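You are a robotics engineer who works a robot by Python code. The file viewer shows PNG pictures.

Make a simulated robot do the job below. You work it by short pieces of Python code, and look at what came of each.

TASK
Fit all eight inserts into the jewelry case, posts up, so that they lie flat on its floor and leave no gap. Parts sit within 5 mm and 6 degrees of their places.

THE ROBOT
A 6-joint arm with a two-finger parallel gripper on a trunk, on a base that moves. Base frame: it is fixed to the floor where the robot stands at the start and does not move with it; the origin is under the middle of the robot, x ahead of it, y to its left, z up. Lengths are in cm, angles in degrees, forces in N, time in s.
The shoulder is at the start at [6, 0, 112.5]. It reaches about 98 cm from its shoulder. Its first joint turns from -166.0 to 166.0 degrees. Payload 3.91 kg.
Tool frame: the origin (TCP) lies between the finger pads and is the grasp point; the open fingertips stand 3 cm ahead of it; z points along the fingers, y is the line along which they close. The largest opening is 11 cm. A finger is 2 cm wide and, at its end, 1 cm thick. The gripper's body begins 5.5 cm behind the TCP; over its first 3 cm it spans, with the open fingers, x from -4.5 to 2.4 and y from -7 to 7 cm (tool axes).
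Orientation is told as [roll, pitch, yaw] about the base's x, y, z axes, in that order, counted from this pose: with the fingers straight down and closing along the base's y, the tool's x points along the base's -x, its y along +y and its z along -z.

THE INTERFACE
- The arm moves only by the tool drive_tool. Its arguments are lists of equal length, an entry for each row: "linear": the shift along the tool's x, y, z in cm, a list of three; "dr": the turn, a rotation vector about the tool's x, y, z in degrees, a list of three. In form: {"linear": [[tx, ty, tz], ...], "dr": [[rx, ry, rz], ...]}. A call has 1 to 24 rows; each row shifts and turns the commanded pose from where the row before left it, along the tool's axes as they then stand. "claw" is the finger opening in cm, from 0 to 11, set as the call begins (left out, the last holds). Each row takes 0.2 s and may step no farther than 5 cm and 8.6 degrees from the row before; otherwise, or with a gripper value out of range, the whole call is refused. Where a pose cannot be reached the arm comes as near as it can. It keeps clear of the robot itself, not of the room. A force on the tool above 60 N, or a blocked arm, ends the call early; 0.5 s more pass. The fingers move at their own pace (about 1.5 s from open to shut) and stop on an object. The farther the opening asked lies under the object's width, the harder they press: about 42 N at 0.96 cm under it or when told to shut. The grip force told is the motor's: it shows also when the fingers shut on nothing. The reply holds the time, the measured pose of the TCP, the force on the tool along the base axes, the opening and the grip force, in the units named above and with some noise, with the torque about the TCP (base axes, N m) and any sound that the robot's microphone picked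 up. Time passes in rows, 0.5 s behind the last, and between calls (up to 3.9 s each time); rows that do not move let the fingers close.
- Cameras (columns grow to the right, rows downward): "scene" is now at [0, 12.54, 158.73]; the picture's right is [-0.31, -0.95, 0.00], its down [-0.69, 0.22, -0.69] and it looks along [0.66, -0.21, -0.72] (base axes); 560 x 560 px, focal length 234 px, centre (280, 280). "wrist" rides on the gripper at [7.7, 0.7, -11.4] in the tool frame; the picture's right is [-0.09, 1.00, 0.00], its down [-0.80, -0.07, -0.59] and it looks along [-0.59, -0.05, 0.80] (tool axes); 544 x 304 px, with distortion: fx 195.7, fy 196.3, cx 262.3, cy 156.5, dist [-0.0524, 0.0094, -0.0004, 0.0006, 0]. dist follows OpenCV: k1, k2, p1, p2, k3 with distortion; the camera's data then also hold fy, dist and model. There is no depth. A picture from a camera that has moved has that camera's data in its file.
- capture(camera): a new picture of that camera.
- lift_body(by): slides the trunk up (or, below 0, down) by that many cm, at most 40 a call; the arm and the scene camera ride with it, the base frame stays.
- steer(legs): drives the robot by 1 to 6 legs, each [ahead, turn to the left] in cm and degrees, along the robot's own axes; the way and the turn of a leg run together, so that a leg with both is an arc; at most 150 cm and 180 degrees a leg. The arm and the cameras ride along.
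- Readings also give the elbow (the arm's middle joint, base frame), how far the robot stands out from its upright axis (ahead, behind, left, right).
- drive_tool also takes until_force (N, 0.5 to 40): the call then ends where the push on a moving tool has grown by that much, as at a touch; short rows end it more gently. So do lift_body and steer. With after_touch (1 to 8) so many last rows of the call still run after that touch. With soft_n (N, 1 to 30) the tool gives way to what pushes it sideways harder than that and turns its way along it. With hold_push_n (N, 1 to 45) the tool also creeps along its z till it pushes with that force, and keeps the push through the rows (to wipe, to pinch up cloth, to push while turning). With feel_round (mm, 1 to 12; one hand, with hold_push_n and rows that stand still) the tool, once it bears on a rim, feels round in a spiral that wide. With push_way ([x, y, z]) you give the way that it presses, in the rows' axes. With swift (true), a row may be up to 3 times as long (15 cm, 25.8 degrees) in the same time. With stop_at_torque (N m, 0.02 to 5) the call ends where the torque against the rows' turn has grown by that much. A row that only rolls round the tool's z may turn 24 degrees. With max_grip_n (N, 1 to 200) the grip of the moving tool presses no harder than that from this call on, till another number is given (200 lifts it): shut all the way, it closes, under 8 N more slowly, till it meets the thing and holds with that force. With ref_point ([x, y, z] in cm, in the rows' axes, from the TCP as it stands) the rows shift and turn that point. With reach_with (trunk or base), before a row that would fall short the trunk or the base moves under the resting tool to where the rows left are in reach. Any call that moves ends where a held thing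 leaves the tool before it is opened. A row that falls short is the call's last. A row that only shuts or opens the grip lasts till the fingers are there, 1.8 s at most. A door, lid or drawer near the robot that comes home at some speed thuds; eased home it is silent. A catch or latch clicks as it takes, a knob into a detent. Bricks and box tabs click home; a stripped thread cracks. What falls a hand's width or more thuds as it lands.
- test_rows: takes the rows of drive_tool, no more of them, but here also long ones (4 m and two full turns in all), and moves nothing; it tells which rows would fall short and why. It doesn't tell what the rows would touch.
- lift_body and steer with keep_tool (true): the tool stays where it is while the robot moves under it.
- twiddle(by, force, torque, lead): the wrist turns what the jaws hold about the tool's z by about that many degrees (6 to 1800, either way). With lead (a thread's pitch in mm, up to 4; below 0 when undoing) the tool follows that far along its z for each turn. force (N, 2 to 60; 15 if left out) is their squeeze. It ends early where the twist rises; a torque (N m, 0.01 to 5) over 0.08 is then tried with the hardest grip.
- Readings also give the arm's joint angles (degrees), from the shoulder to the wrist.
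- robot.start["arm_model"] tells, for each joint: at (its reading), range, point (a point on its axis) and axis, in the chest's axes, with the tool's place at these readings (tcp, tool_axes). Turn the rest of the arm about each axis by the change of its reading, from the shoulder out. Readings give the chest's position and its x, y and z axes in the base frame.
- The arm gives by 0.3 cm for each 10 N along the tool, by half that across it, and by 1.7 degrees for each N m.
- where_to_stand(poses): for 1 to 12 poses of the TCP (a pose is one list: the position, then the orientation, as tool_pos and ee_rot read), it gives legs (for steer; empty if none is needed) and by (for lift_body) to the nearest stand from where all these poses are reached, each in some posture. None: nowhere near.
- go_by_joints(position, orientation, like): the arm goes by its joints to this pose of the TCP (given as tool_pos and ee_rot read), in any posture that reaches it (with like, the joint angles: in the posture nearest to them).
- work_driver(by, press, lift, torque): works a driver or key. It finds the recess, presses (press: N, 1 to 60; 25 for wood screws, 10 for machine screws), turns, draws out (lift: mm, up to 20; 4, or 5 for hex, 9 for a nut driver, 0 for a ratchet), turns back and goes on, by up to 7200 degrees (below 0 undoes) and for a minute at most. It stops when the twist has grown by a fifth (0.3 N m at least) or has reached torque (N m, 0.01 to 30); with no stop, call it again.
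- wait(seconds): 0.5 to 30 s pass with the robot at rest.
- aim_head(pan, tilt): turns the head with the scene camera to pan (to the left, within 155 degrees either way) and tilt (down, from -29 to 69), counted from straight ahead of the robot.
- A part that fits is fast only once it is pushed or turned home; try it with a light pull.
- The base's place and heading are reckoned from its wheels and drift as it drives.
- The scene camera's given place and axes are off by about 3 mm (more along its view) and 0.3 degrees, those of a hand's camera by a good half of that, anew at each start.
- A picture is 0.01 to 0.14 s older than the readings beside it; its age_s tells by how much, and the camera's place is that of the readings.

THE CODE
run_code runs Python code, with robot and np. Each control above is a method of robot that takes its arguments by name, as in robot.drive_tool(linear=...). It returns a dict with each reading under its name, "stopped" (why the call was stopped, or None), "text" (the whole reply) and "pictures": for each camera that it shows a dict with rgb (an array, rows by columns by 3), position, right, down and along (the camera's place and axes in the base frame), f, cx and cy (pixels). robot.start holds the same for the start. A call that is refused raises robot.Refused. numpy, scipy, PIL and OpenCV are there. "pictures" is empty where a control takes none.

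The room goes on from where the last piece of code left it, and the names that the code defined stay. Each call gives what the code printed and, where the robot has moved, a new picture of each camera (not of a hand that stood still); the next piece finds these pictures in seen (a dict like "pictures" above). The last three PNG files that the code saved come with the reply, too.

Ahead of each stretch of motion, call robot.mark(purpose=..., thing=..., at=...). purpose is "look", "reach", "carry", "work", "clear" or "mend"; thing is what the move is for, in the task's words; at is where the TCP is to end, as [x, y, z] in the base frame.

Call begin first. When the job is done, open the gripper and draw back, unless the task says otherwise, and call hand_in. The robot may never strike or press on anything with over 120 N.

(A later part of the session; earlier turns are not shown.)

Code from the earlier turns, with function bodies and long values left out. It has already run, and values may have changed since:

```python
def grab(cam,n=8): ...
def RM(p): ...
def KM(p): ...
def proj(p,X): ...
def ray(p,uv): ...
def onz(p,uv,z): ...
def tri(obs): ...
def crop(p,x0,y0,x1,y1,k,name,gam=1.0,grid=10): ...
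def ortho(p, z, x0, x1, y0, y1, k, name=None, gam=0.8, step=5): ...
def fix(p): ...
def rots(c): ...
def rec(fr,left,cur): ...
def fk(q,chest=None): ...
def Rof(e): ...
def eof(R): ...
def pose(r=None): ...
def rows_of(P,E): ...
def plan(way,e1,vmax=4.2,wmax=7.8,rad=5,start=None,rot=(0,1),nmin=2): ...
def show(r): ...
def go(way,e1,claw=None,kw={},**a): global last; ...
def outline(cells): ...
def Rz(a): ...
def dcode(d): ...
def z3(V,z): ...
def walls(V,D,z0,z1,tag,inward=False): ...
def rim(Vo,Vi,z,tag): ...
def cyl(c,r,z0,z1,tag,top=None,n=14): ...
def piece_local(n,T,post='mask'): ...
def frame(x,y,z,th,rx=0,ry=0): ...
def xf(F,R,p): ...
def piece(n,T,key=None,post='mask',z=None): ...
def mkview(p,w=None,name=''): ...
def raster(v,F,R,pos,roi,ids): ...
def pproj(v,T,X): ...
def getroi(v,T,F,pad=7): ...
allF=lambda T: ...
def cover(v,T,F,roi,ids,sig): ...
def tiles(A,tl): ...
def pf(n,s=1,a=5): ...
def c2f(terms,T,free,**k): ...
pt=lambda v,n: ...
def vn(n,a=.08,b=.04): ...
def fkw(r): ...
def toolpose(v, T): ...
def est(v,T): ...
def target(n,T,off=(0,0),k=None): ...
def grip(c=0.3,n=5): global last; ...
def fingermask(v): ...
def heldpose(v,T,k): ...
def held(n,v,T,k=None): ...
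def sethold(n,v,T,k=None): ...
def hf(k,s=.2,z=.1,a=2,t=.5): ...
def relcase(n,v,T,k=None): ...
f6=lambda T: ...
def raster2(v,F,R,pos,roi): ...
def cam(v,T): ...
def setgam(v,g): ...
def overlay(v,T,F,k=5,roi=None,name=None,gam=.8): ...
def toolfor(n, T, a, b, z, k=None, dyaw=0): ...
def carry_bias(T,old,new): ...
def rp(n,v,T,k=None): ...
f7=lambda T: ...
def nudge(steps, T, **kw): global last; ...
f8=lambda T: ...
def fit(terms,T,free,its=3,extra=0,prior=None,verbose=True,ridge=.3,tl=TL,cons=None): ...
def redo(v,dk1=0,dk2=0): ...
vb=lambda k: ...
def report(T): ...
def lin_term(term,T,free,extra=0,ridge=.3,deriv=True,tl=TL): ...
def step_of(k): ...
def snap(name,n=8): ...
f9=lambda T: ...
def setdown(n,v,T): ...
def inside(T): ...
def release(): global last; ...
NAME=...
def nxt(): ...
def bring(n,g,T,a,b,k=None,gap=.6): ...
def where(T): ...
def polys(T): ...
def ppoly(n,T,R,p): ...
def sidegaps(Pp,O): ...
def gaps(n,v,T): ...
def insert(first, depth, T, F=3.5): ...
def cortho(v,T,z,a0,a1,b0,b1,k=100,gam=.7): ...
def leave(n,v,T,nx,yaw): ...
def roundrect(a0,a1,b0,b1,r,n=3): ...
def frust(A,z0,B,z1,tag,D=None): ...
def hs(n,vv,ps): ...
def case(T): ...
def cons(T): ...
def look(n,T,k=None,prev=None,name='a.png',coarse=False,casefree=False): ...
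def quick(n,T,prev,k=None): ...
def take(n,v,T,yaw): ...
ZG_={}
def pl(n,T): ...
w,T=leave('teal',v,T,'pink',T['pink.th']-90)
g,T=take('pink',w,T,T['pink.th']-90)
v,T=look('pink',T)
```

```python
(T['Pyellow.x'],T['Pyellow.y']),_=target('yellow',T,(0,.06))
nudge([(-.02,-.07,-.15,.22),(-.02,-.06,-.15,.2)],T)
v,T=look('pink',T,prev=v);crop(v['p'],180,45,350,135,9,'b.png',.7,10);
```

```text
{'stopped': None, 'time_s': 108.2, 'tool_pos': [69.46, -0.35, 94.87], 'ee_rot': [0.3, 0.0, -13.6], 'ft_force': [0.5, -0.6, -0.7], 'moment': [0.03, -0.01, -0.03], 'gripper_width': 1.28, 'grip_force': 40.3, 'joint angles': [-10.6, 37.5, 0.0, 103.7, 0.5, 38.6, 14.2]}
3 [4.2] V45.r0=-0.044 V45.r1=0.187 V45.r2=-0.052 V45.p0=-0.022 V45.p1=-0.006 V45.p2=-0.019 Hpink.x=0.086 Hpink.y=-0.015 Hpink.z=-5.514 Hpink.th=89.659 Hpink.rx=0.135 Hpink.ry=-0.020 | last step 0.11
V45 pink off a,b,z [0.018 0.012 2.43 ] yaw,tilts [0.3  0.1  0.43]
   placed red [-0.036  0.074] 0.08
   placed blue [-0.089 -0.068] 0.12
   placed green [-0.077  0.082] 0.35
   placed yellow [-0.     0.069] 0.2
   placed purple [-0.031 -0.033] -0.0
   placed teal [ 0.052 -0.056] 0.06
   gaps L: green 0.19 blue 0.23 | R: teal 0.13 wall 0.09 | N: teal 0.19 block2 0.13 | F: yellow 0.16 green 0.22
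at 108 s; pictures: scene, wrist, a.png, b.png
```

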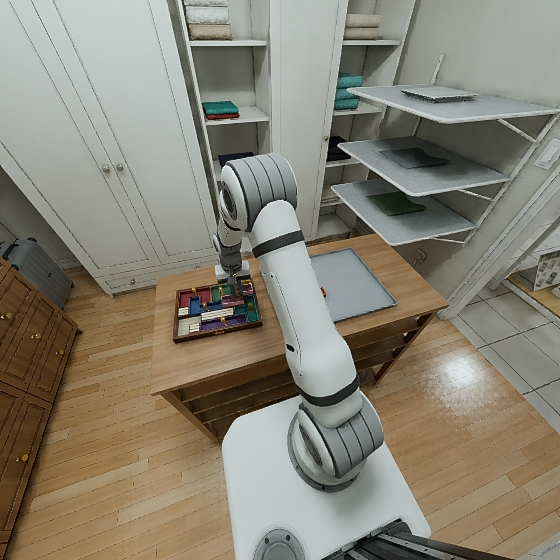

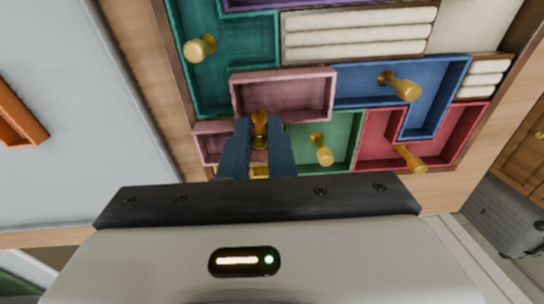

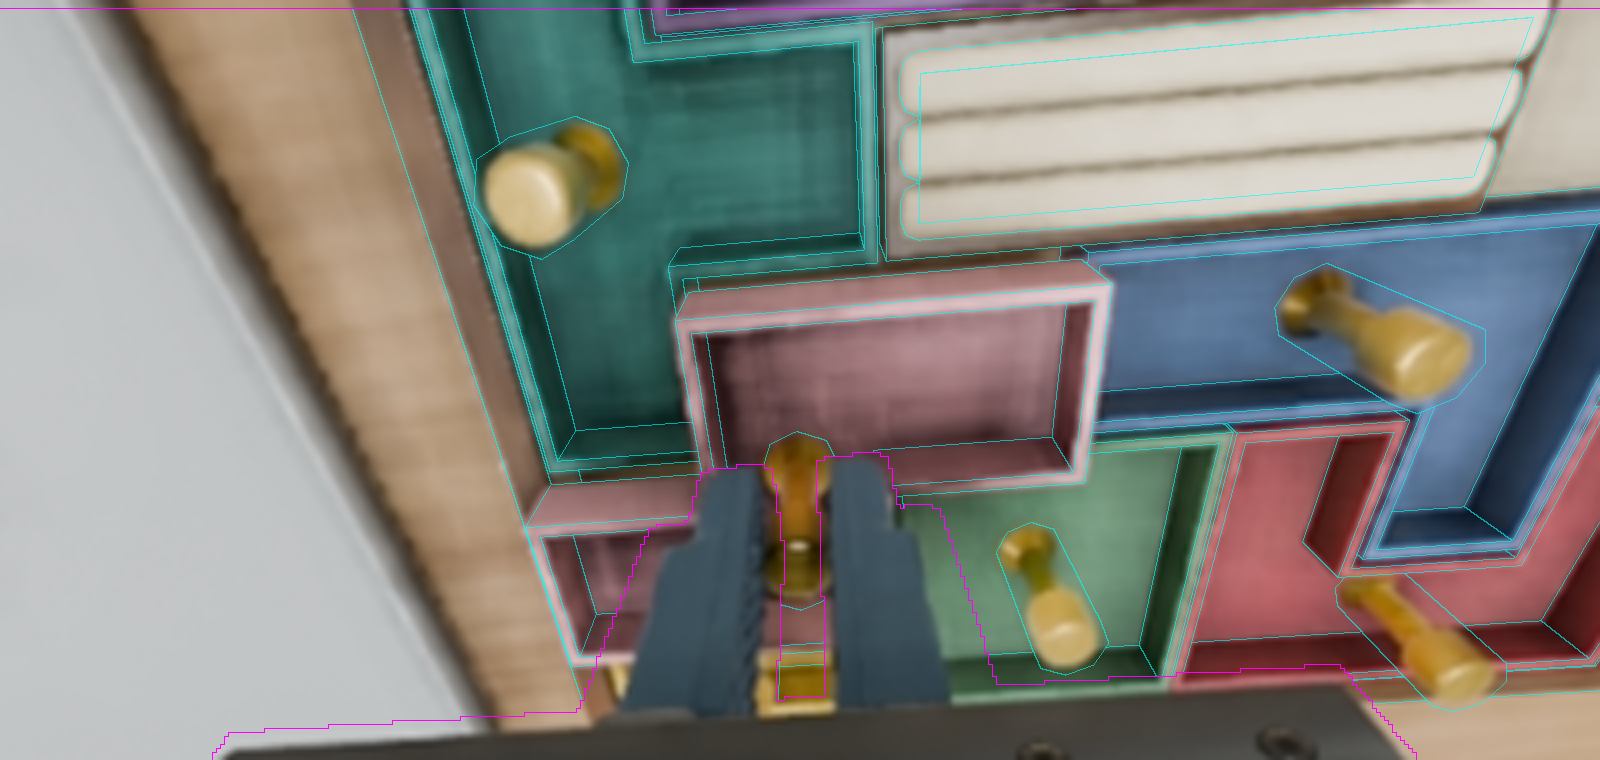

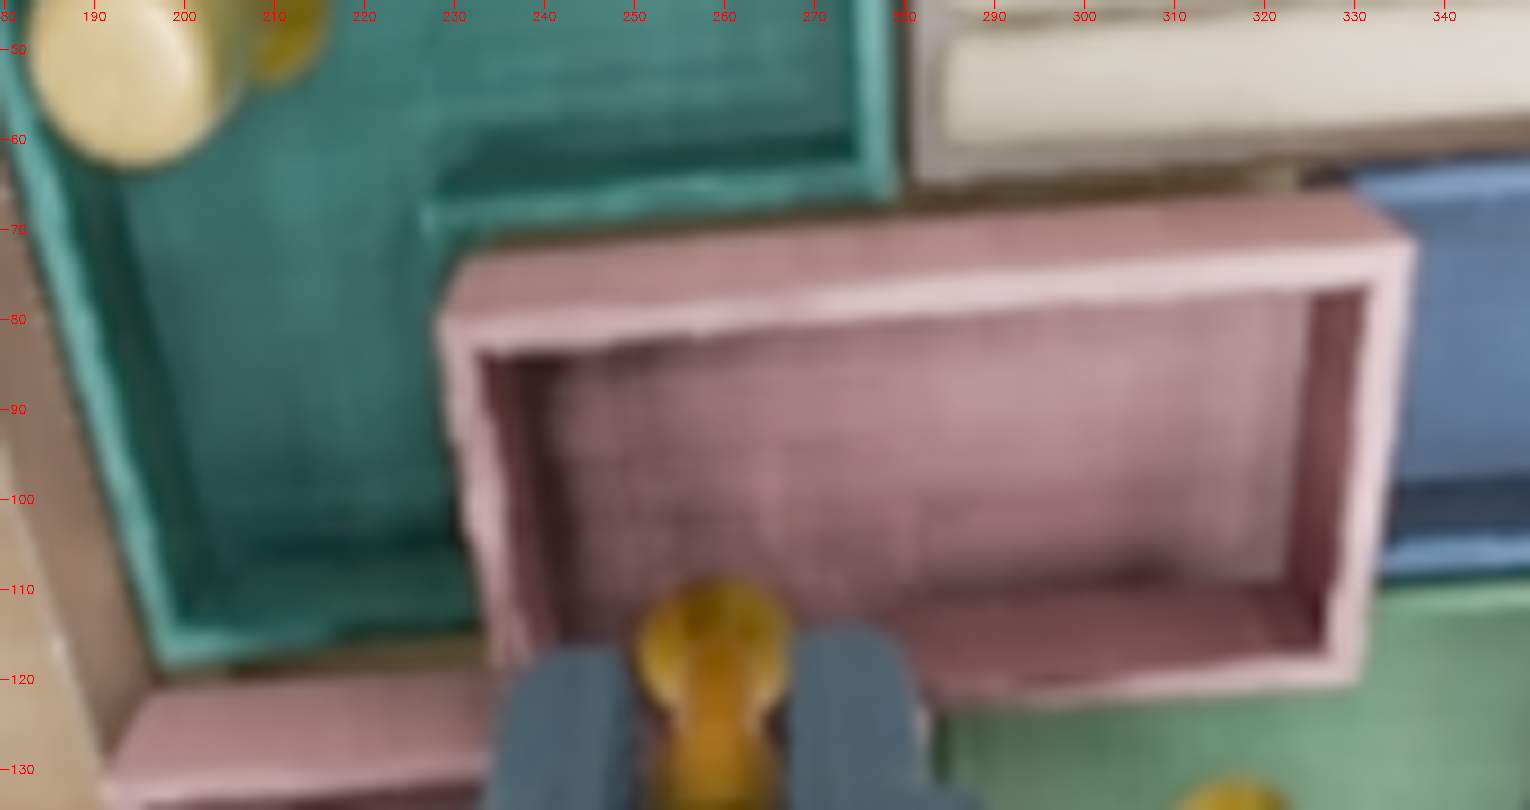

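```python
insert([(-.03,.03,-.08)],94.88-(ZG_['pink']+.52),T)
v,T=look('pink',T,prev=v);crop(v['p'],150,10,400,180,6,'b.png',.7,20);
```

```text
{'stopped': "stopped in row 13: the force on the tool changed by as much as was asked; the commanded pose now lies on the row's line, as far along as the tool got", 'time_s': 111.8, 'tool_pos': [69.53, -0.3, 92.62], 'ee_rot': [0.1, -0.5, -13.6], 'ft_force': [-0.1, -0.7, 0.8], 'moment': [0.0, -0.02, -0.01], 'gripper_width': 1.28, 'grip_force': 40.3, 'joint angles': [-10.8, 39.8, 0.0, 104.0, 0.0, 35.6, 14.7]}
sank 2.25 of 2.21
6 [4.1] V46.r0=-0.083 V46.r1=0.057 V46.r2=0.041 V46.p0=0.018 V46.p1=-0.045 V46.p2=-0.077 Hpink.x=0.073 Hpink.y=-0.020 Hpink.z=-5.489 Hpink.th=89.750 Hpink.rx=0.264 Hpink.ry=0.077 | last step 0.13
V46 pink off a,b,z [0.023 0.047 0.13 ] yaw,tilts [0.28 0.52 0.35]
   placed red [-0.026  0.07 ] 0.04
   placed blue [-0.075 -0.08 ] 0.07
   placed green [-0.065  0.059] 0.39
   placed yellow [-0.01   0.044] -0.22
   placed purple [-0.06  -0.023] -0.06
   placed teal [ 0.041 -0.089] 0.06
   gaps L: green 0.18 blue 0.22 | R: teal 0.12 wall 0.09 | N: teal 0.25 block2 0.16 | F: yellow 0.08 green 0.16
at 112 s; pictures: scene, wrist, a.png, b.png
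```

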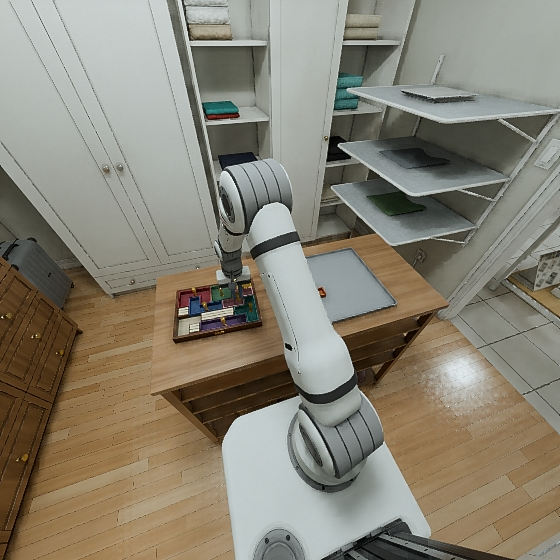

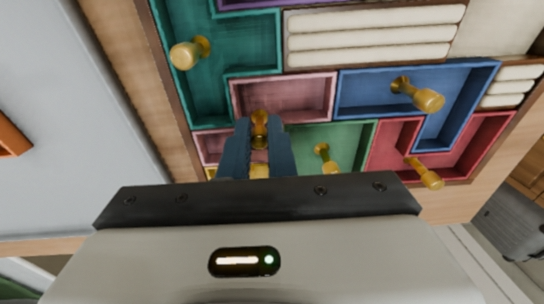

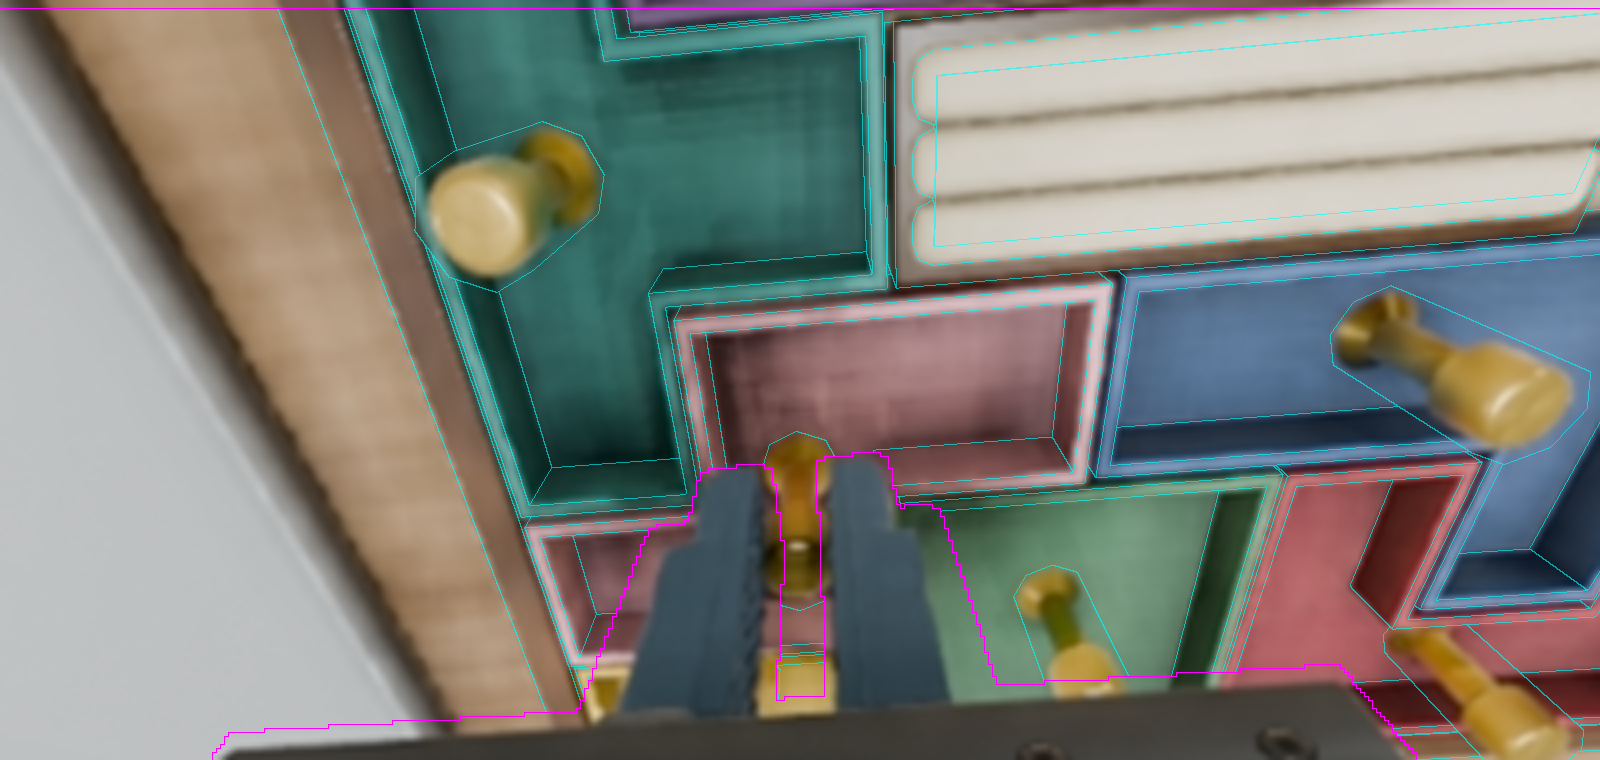

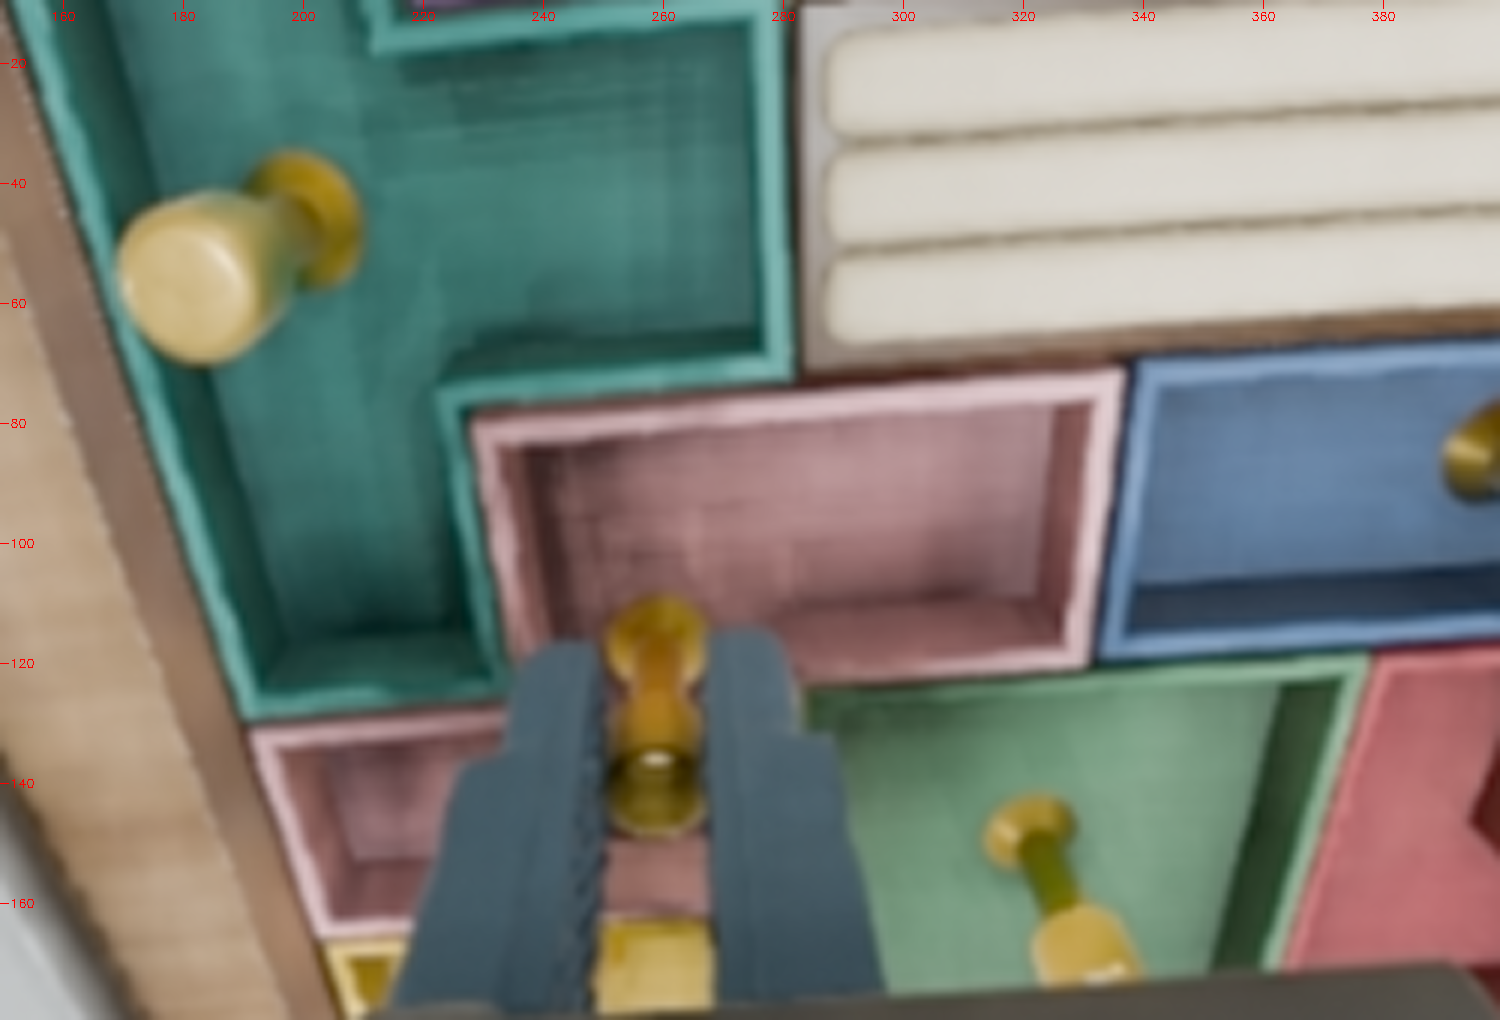

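```python
w,T=leave('pink',v,T,'orange',T['orange.th']+90)
```

```text
{'stopped': None, 'time_s': 112.5, 'tool_pos': [69.55, -0.3, 92.59], 'ee_rot': [0.1, -0.5, -13.6], 'ft_force': [0.1, 0.5, -0.1], 'moment': [-0.01, 0.0, 0.01], 'gripper_width': 3.25, 'grip_force': 0.0, 'joint angles': [-10.8, 39.9, 0.0, 104.0, 0.0, 35.6, 14.7]}
{'stopped': None, 'time_s': 116.3, 'tool_pos': [58.68, -26.27, 95.72], 'ee_rot': [0.2, -0.3, 77.6], 'ft_force': [0.2, 0.2, -0.5], 'moment': [-0.04, -0.02, 0.01], 'gripper_width': 3.25, 'grip_force': 0.0, 'joint angles': [20.7, 32.8, 0.0, 111.3, 0.3, 36.2, -108.2]}
4 [4.2] orange.x=58.746 orange.y=-26.410 orange.th=-12.152 | last step 0.09
(array([ 58.61527454, -26.2003841 ,  95.73817834]), array([ 0.26957731, -0.23254512, 77.67242401]))
at 116 s; pictures: scene, wrist, a.png
```

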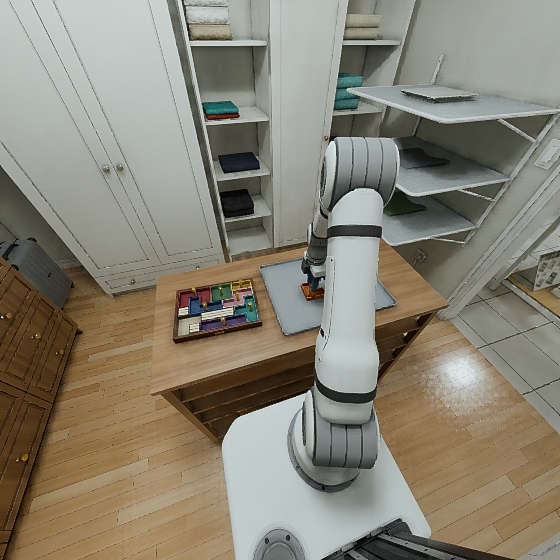

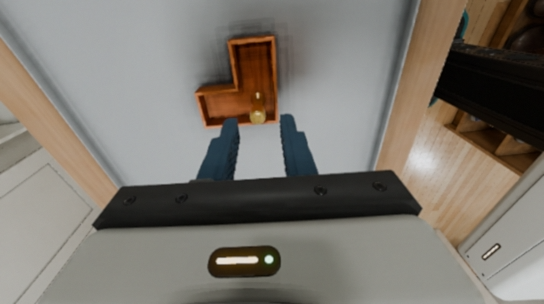

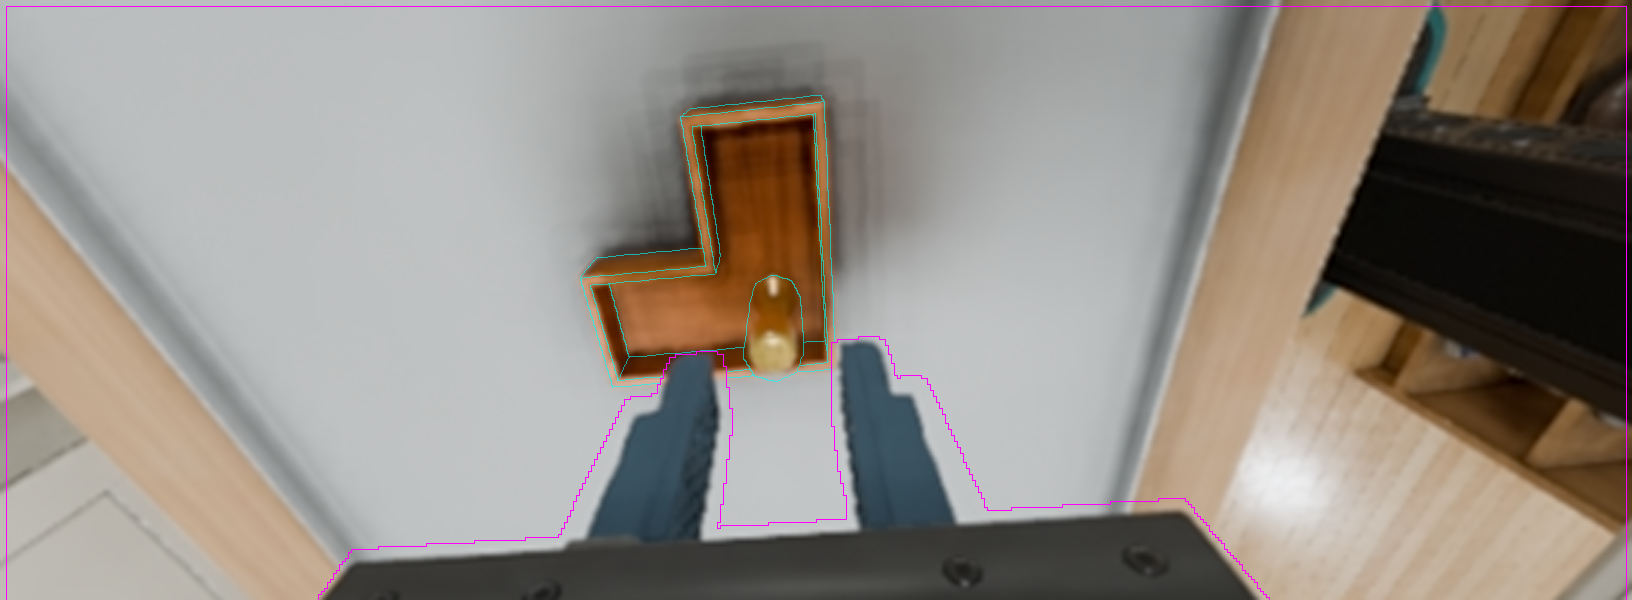

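```python
g,T=take('orange',w,T,T['orange.th']+90)
bring('orange',g,T,0.,-.05,gap=.55)
v,T=look('orange',T);crop(v['p'],150,20,340,180,7,'b.png',.7,20);
```

```text
{'stopped': None, 'time_s': 117.4, 'tool_pos': [58.79, -26.29, 92.23], 'ee_rot': [-0.1, -0.2, 77.9], 'ft_force': [0.0, -0.1, 0.4], 'moment': [0.01, 0.01, -0.01], 'gripper_width': 3.25, 'grip_force': 0.0, 'joint angles': [20.7, 36.9, 0.0, 111.6, 0.4, 31.4, -108.6]}
{'stopped': None, 'time_s': 118.1, 'tool_pos': [58.82, -26.27, 92.23], 'ee_rot': [0.0, 0.3, 77.9], 'ft_force': [0.3, -0.4, -0.7], 'moment': [-0.04, -0.05, 0.0], 'gripper_width': 1.23, 'grip_force': 40.3, 'joint angles': [20.5, 36.9, 0.0, 111.6, -0.6, 31.3, -107.5]}
4 [3.2] Horange.x=-0.047 Horange.y=-0.004 Horange.z=-5.514 Horange.th=-89.924 Horange.rx=0.131 Horange.ry=-0.370 | last step 0.04
to [68.57 20.6  95.27] [ -0.13   0.37 -14.09]
{'stopped': None, 'time_s': 122.6, 'tool_pos': [68.39, 20.6, 95.57], 'ee_rot': [0.0, 0.2, -14.0], 'ft_force': [-0.3, 0.3, -1.4], 'moment': [0.0, -0.03, -0.02], 'gripper_width': 1.23, 'grip_force': 39.1, 'joint angles': [-32.3, 40.4, 0.0, 96.4, 0.1, 43.4, 36.6]}
4 [4.1] V49.r0=-0.011 V49.r1=-0.092 V49.r2=0.027 V49.p0=0.036 V49.p1=-0.079 V49.p2=-0.048 Horange.x=-0.029 Horange.y=0.007 Horange.z=-5.541 Horange.th=-89.778 Horange.rx=0.226 Horange.ry=-0.394 | last step 0.08
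V49 orange off a,b,z [ 0.045 -0.303  3.037] yaw,tilts [0.27 0.25 0.1 ]
   placed red [-0.049  0.079] -0.04
   placed blue [-0.098 -0.072] -0.04
   placed green [-0.089  0.073] 0.25
   placed yellow [-0.02   0.041] -0.21
   placed purple [-0.087 -0.034] -0.08
   placed teal [ 0.028 -0.068] 0.18
   placed pink [-0.004  0.027] 0.25
   gaps L: wall 0.15 | R: block0 0.07 block2 0.09 | N: wall -0.20 block0 -0.15 | F: block1 0.44 blue 0.33
at 123 s; pictures: scene, wrist, a.png, b.png
```

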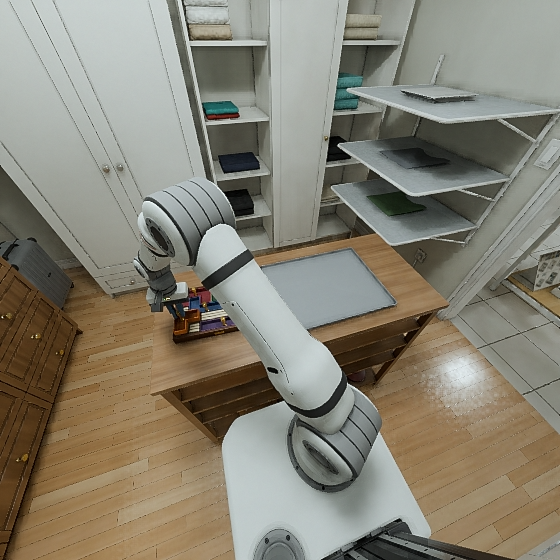

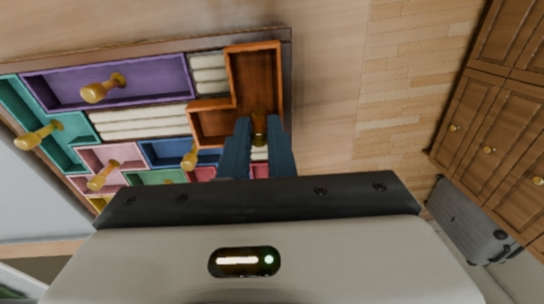

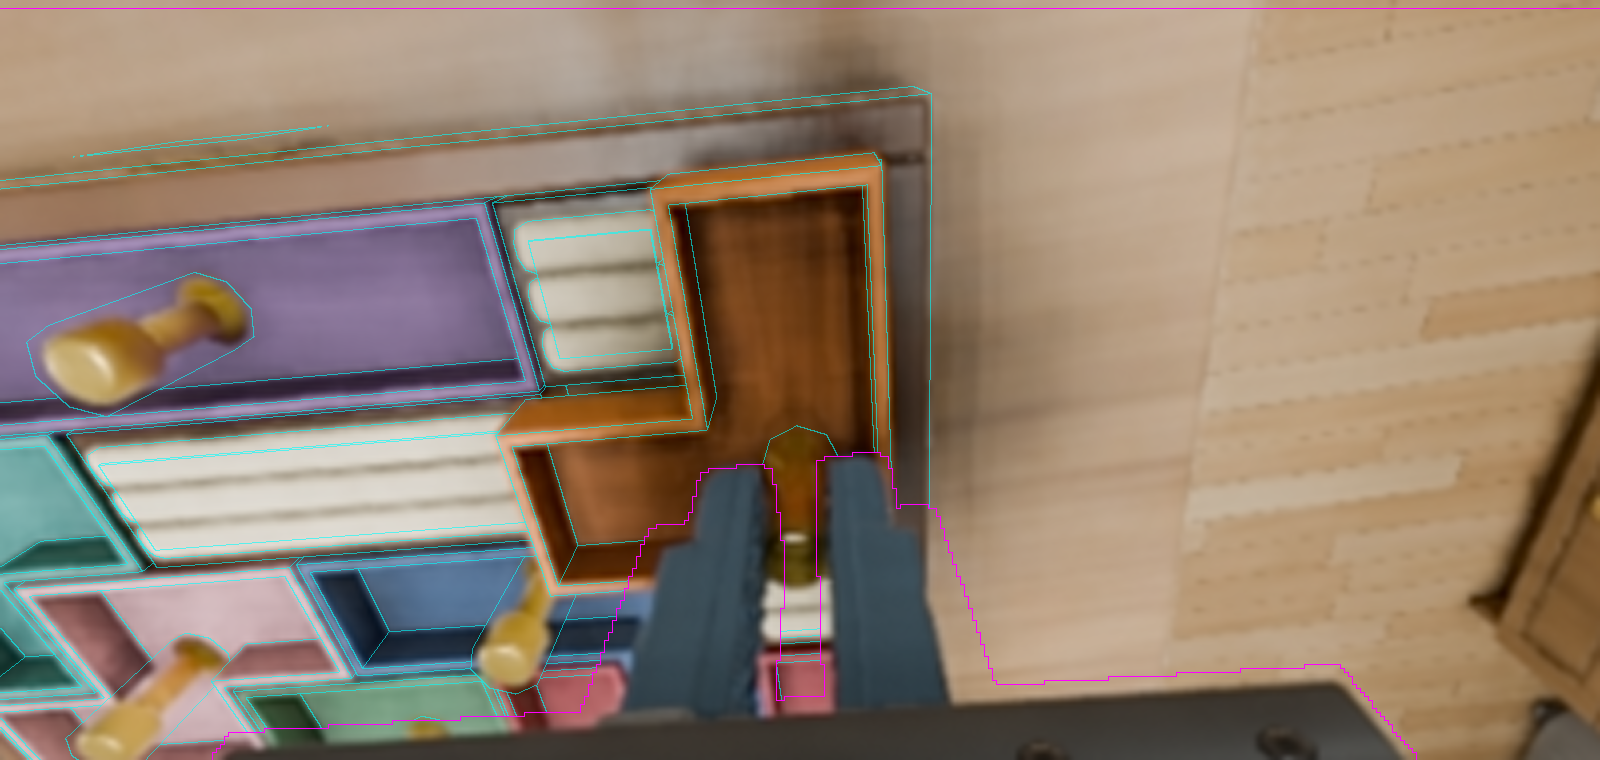

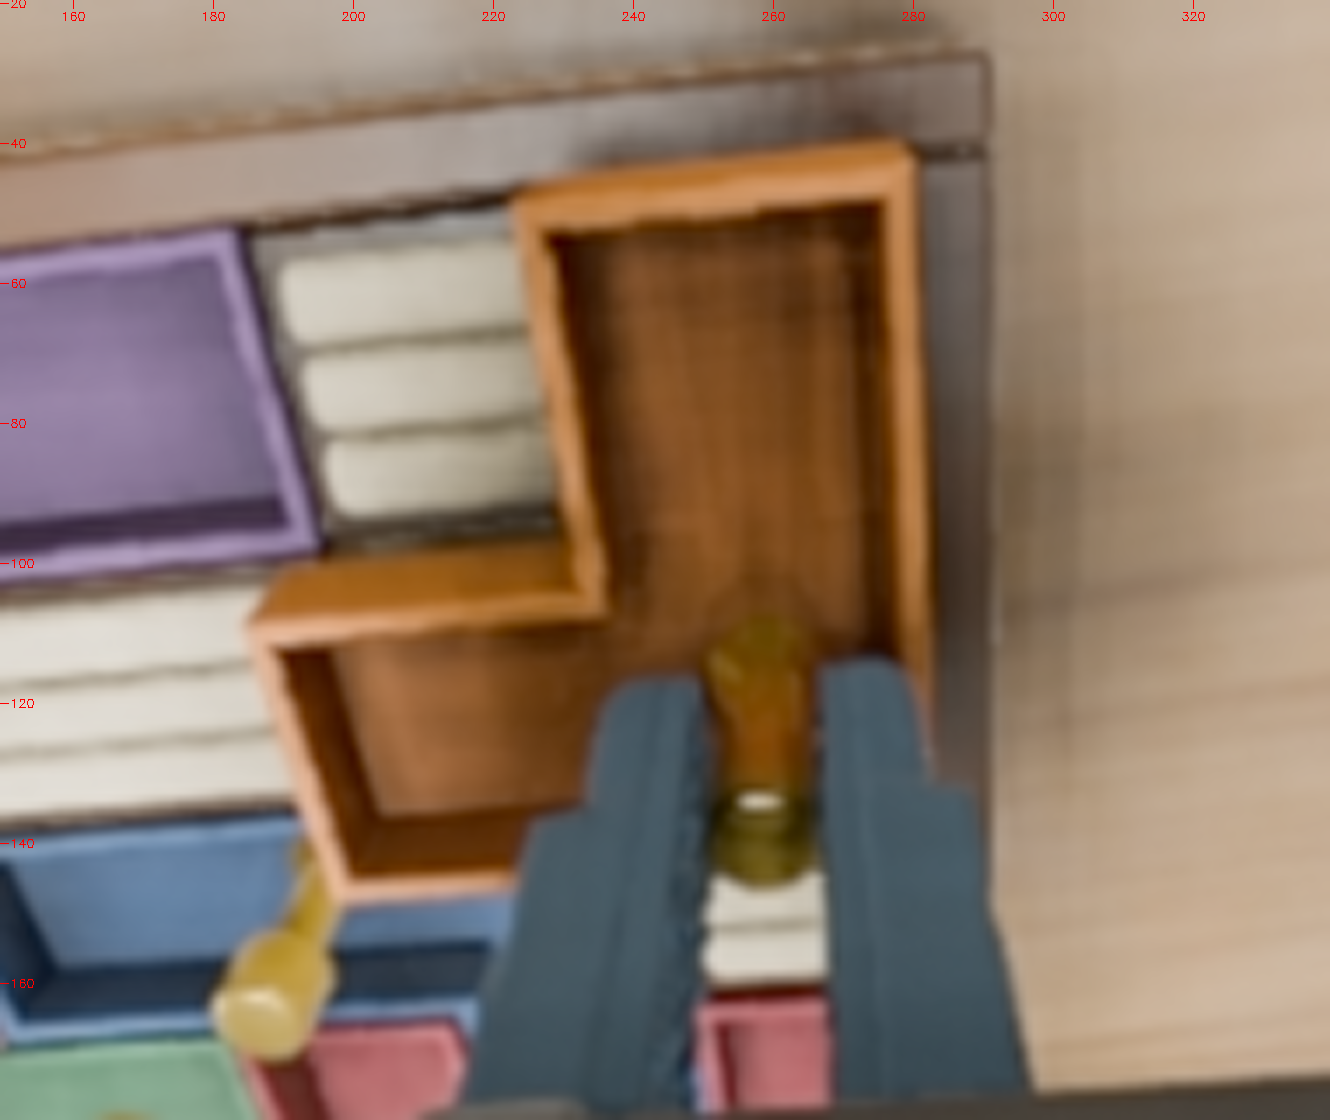

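```python
nudge([(-.03,.13,-.32,-.1),(-.03,.12,-.3,-.1)],T)
v,T=look('orange',T,prev=v);crop(v['p'],170,25,305,125,11,'b.png',.7,10);
```

```text
{'stopped': None, 'time_s': 123.2, 'tool_pos': [68.68, 20.66, 95.1], 'ee_rot': [0.0, 0.2, -14.0], 'ft_force': [-0.3, 0.2, -0.8], 'moment': [-0.01, 0.01, -0.02], 'gripper_width': 1.23, 'grip_force': 40.0, 'joint angles': [-32.2, 41.2, 0.0, 95.9, 0.1, 43.0, 36.5]}
3 [4.1] V50.r0=-0.080 V50.r1=-0.124 V50.r2=0.028 V50.p0=-0.003 V50.p1=-0.178 V50.p2=-0.021 Horange.x=-0.028 Horange.y=0.006 Horange.z=-5.558 Horange.th=-89.805 Horange.rx=0.313 Horange.ry=-0.434 | last step 0.10
V50 orange off a,b,z [-0.04  -0.035  2.396] yaw,tilts [0.24 0.17 0.14]
   placed red [-0.076  0.074] -0.05
   placed blue [-0.101 -0.075] -0.09
   placed green [-0.11   0.068] 0.2
   placed yellow [-0.02   0.052] -0.19
   placed purple [-0.083 -0.032] -0.1
   placed teal [ 0.021 -0.067] 0.15
   placed pink [-0.024  0.027] 0.26
   gaps L: wall 0.06 | R: block0 0.16 block2 0.18 | N: wall 0.07 block0 0.12 | F: block1 0.17 blue 0.06
at 123 s; pictures: scene, wrist, a.png, b.png
```

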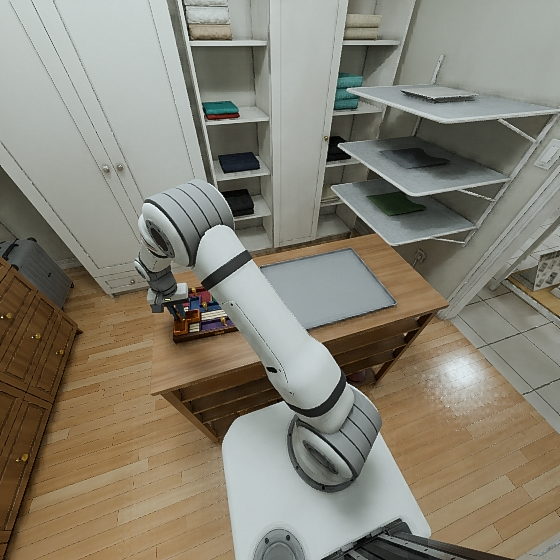

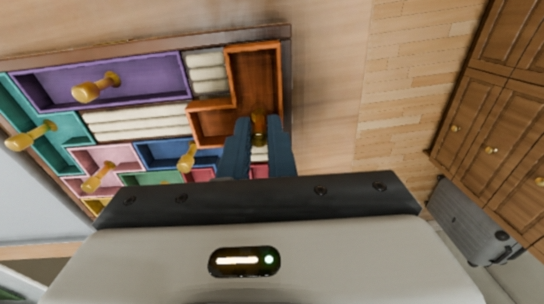

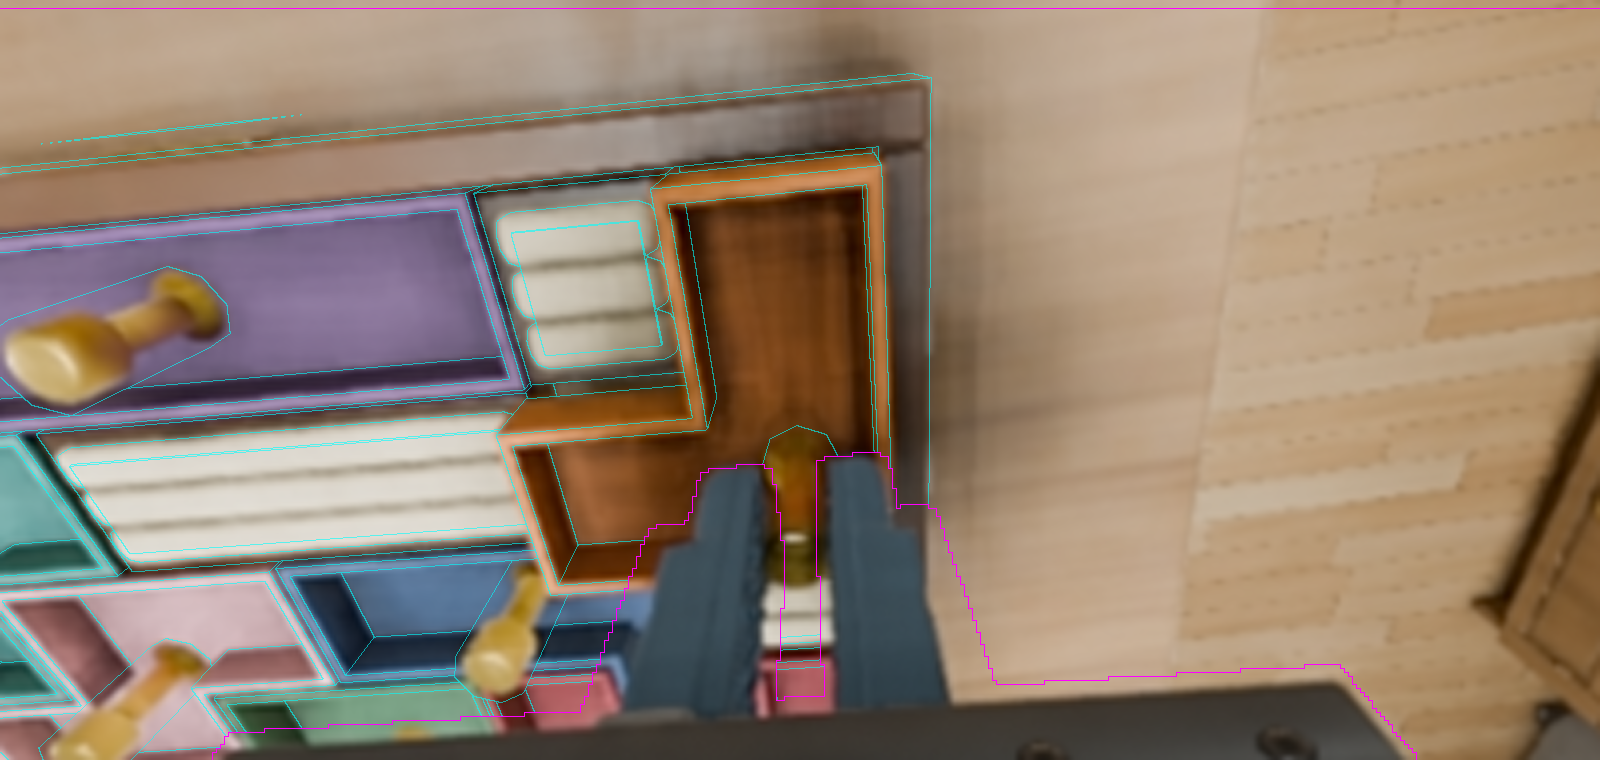

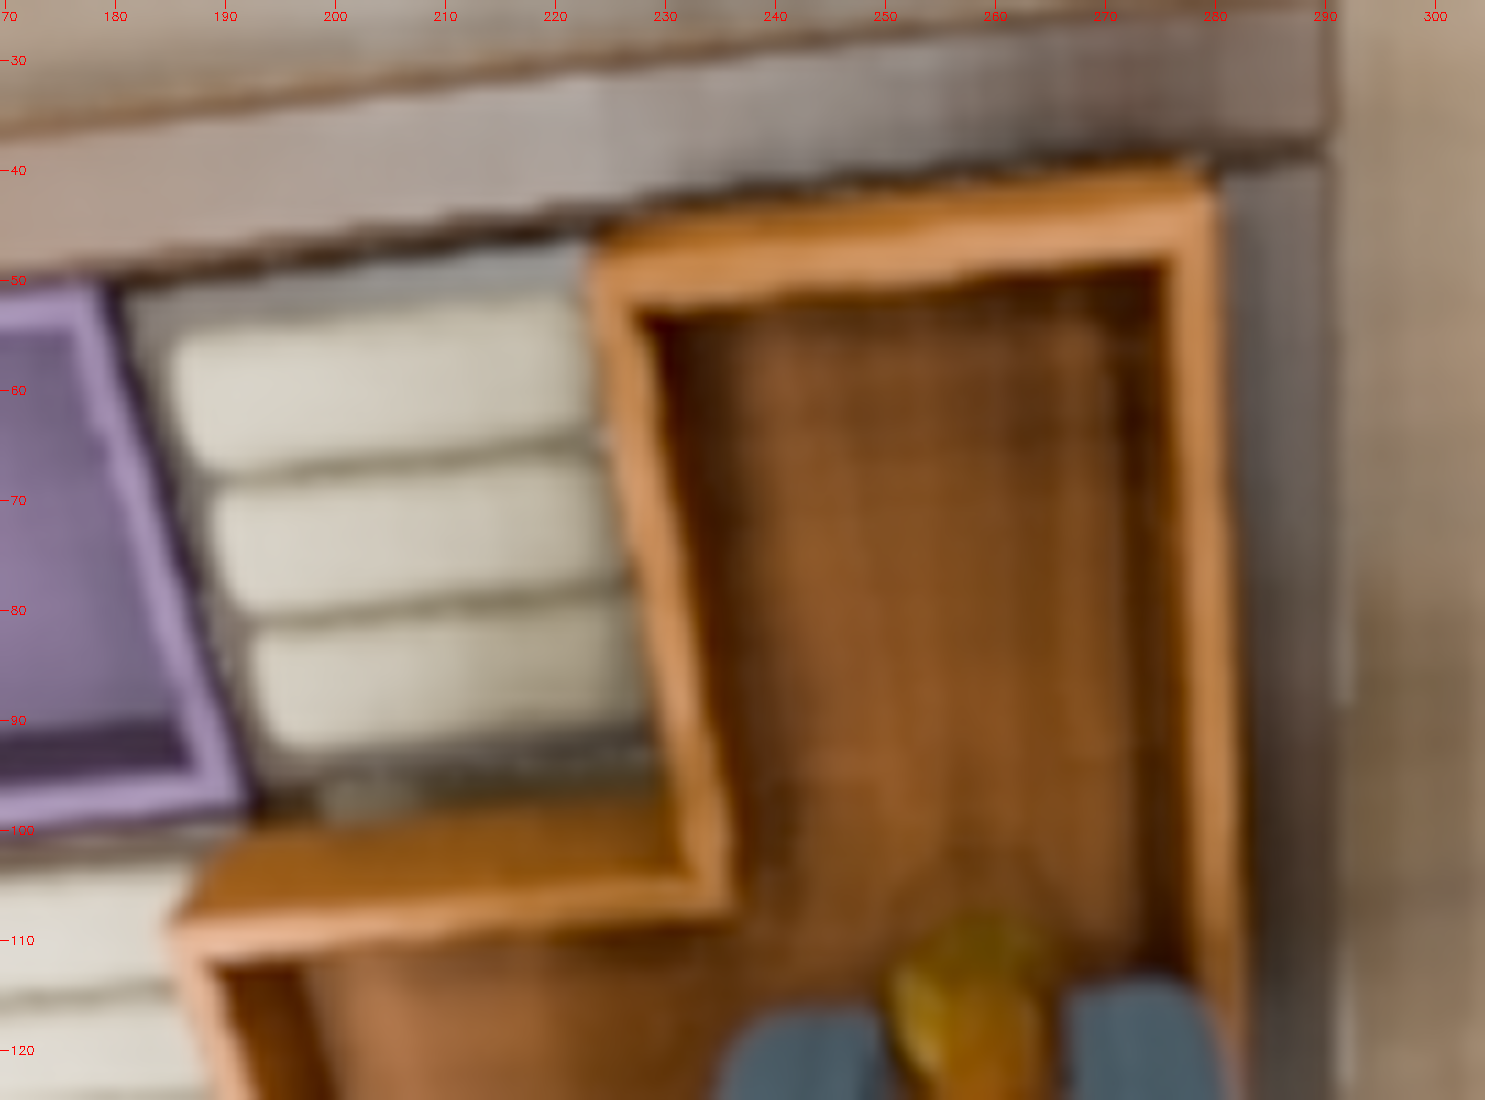

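```python
insert([(.02,0,-.08,-.08)],95.05-(ZG_['orange']+.52),T)
v,T=look('orange',T,prev=v);crop(v['p'],130,15,330,180,7,'b.png',.7,20);
```

```text
{'stopped': "stopped in row 13: the force on the tool changed by as much as was asked; the commanded pose now lies on the row's line, as far along as the tool got", 'time_s': 126.4, 'tool_pos': [68.68, 20.47, 92.65], 'ee_rot': [-0.1, 0.2, -14.0], 'ft_force': [-0.3, 0.0, 0.7], 'moment': [0.0, 0.05, -0.04], 'gripper_width': 1.23, 'grip_force': 40.1, 'joint angles': [-32.1, 43.5, 0.0, 96.1, 0.1, 40.6, 36.4]}
sank 2.45 of 2.39
4 [4.1] V51.r0=-0.055 V51.r1=-0.058 V51.r2=-0.003 V51.p0=0.092 V51.p1=-0.129 V51.p2=-0.086 Horange.x=-0.020 Horange.y=-0.017 Horange.z=-5.542 Horange.th=-89.956 Horange.rx=0.473 Horange.ry=-0.377 | last step 0.09
V51 orange off a,b,z [ 0.049 -0.035  0.038] yaw,tilts [0.1  0.16 0.3 ]
   placed red [-0.076  0.074] -0.05
   placed blue [-0.127 -0.084] -0.04
   placed green [-0.103  0.069] 0.2
   placed yellow [-0.02   0.052] -0.19
   placed purple [-0.098 -0.053] -0.07
   placed teal [-0.02  -0.093] 0.08
   placed pink [-0.039  0.003] 0.16
   gaps L: wall 0.16 | R: block0 0.09 block2 0.09 | N: wall 0.07 block0 0.11 | F: block1 0.18 blue 0.06
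at 126 s; pictures: scene, wrist, a.png, b.png
```

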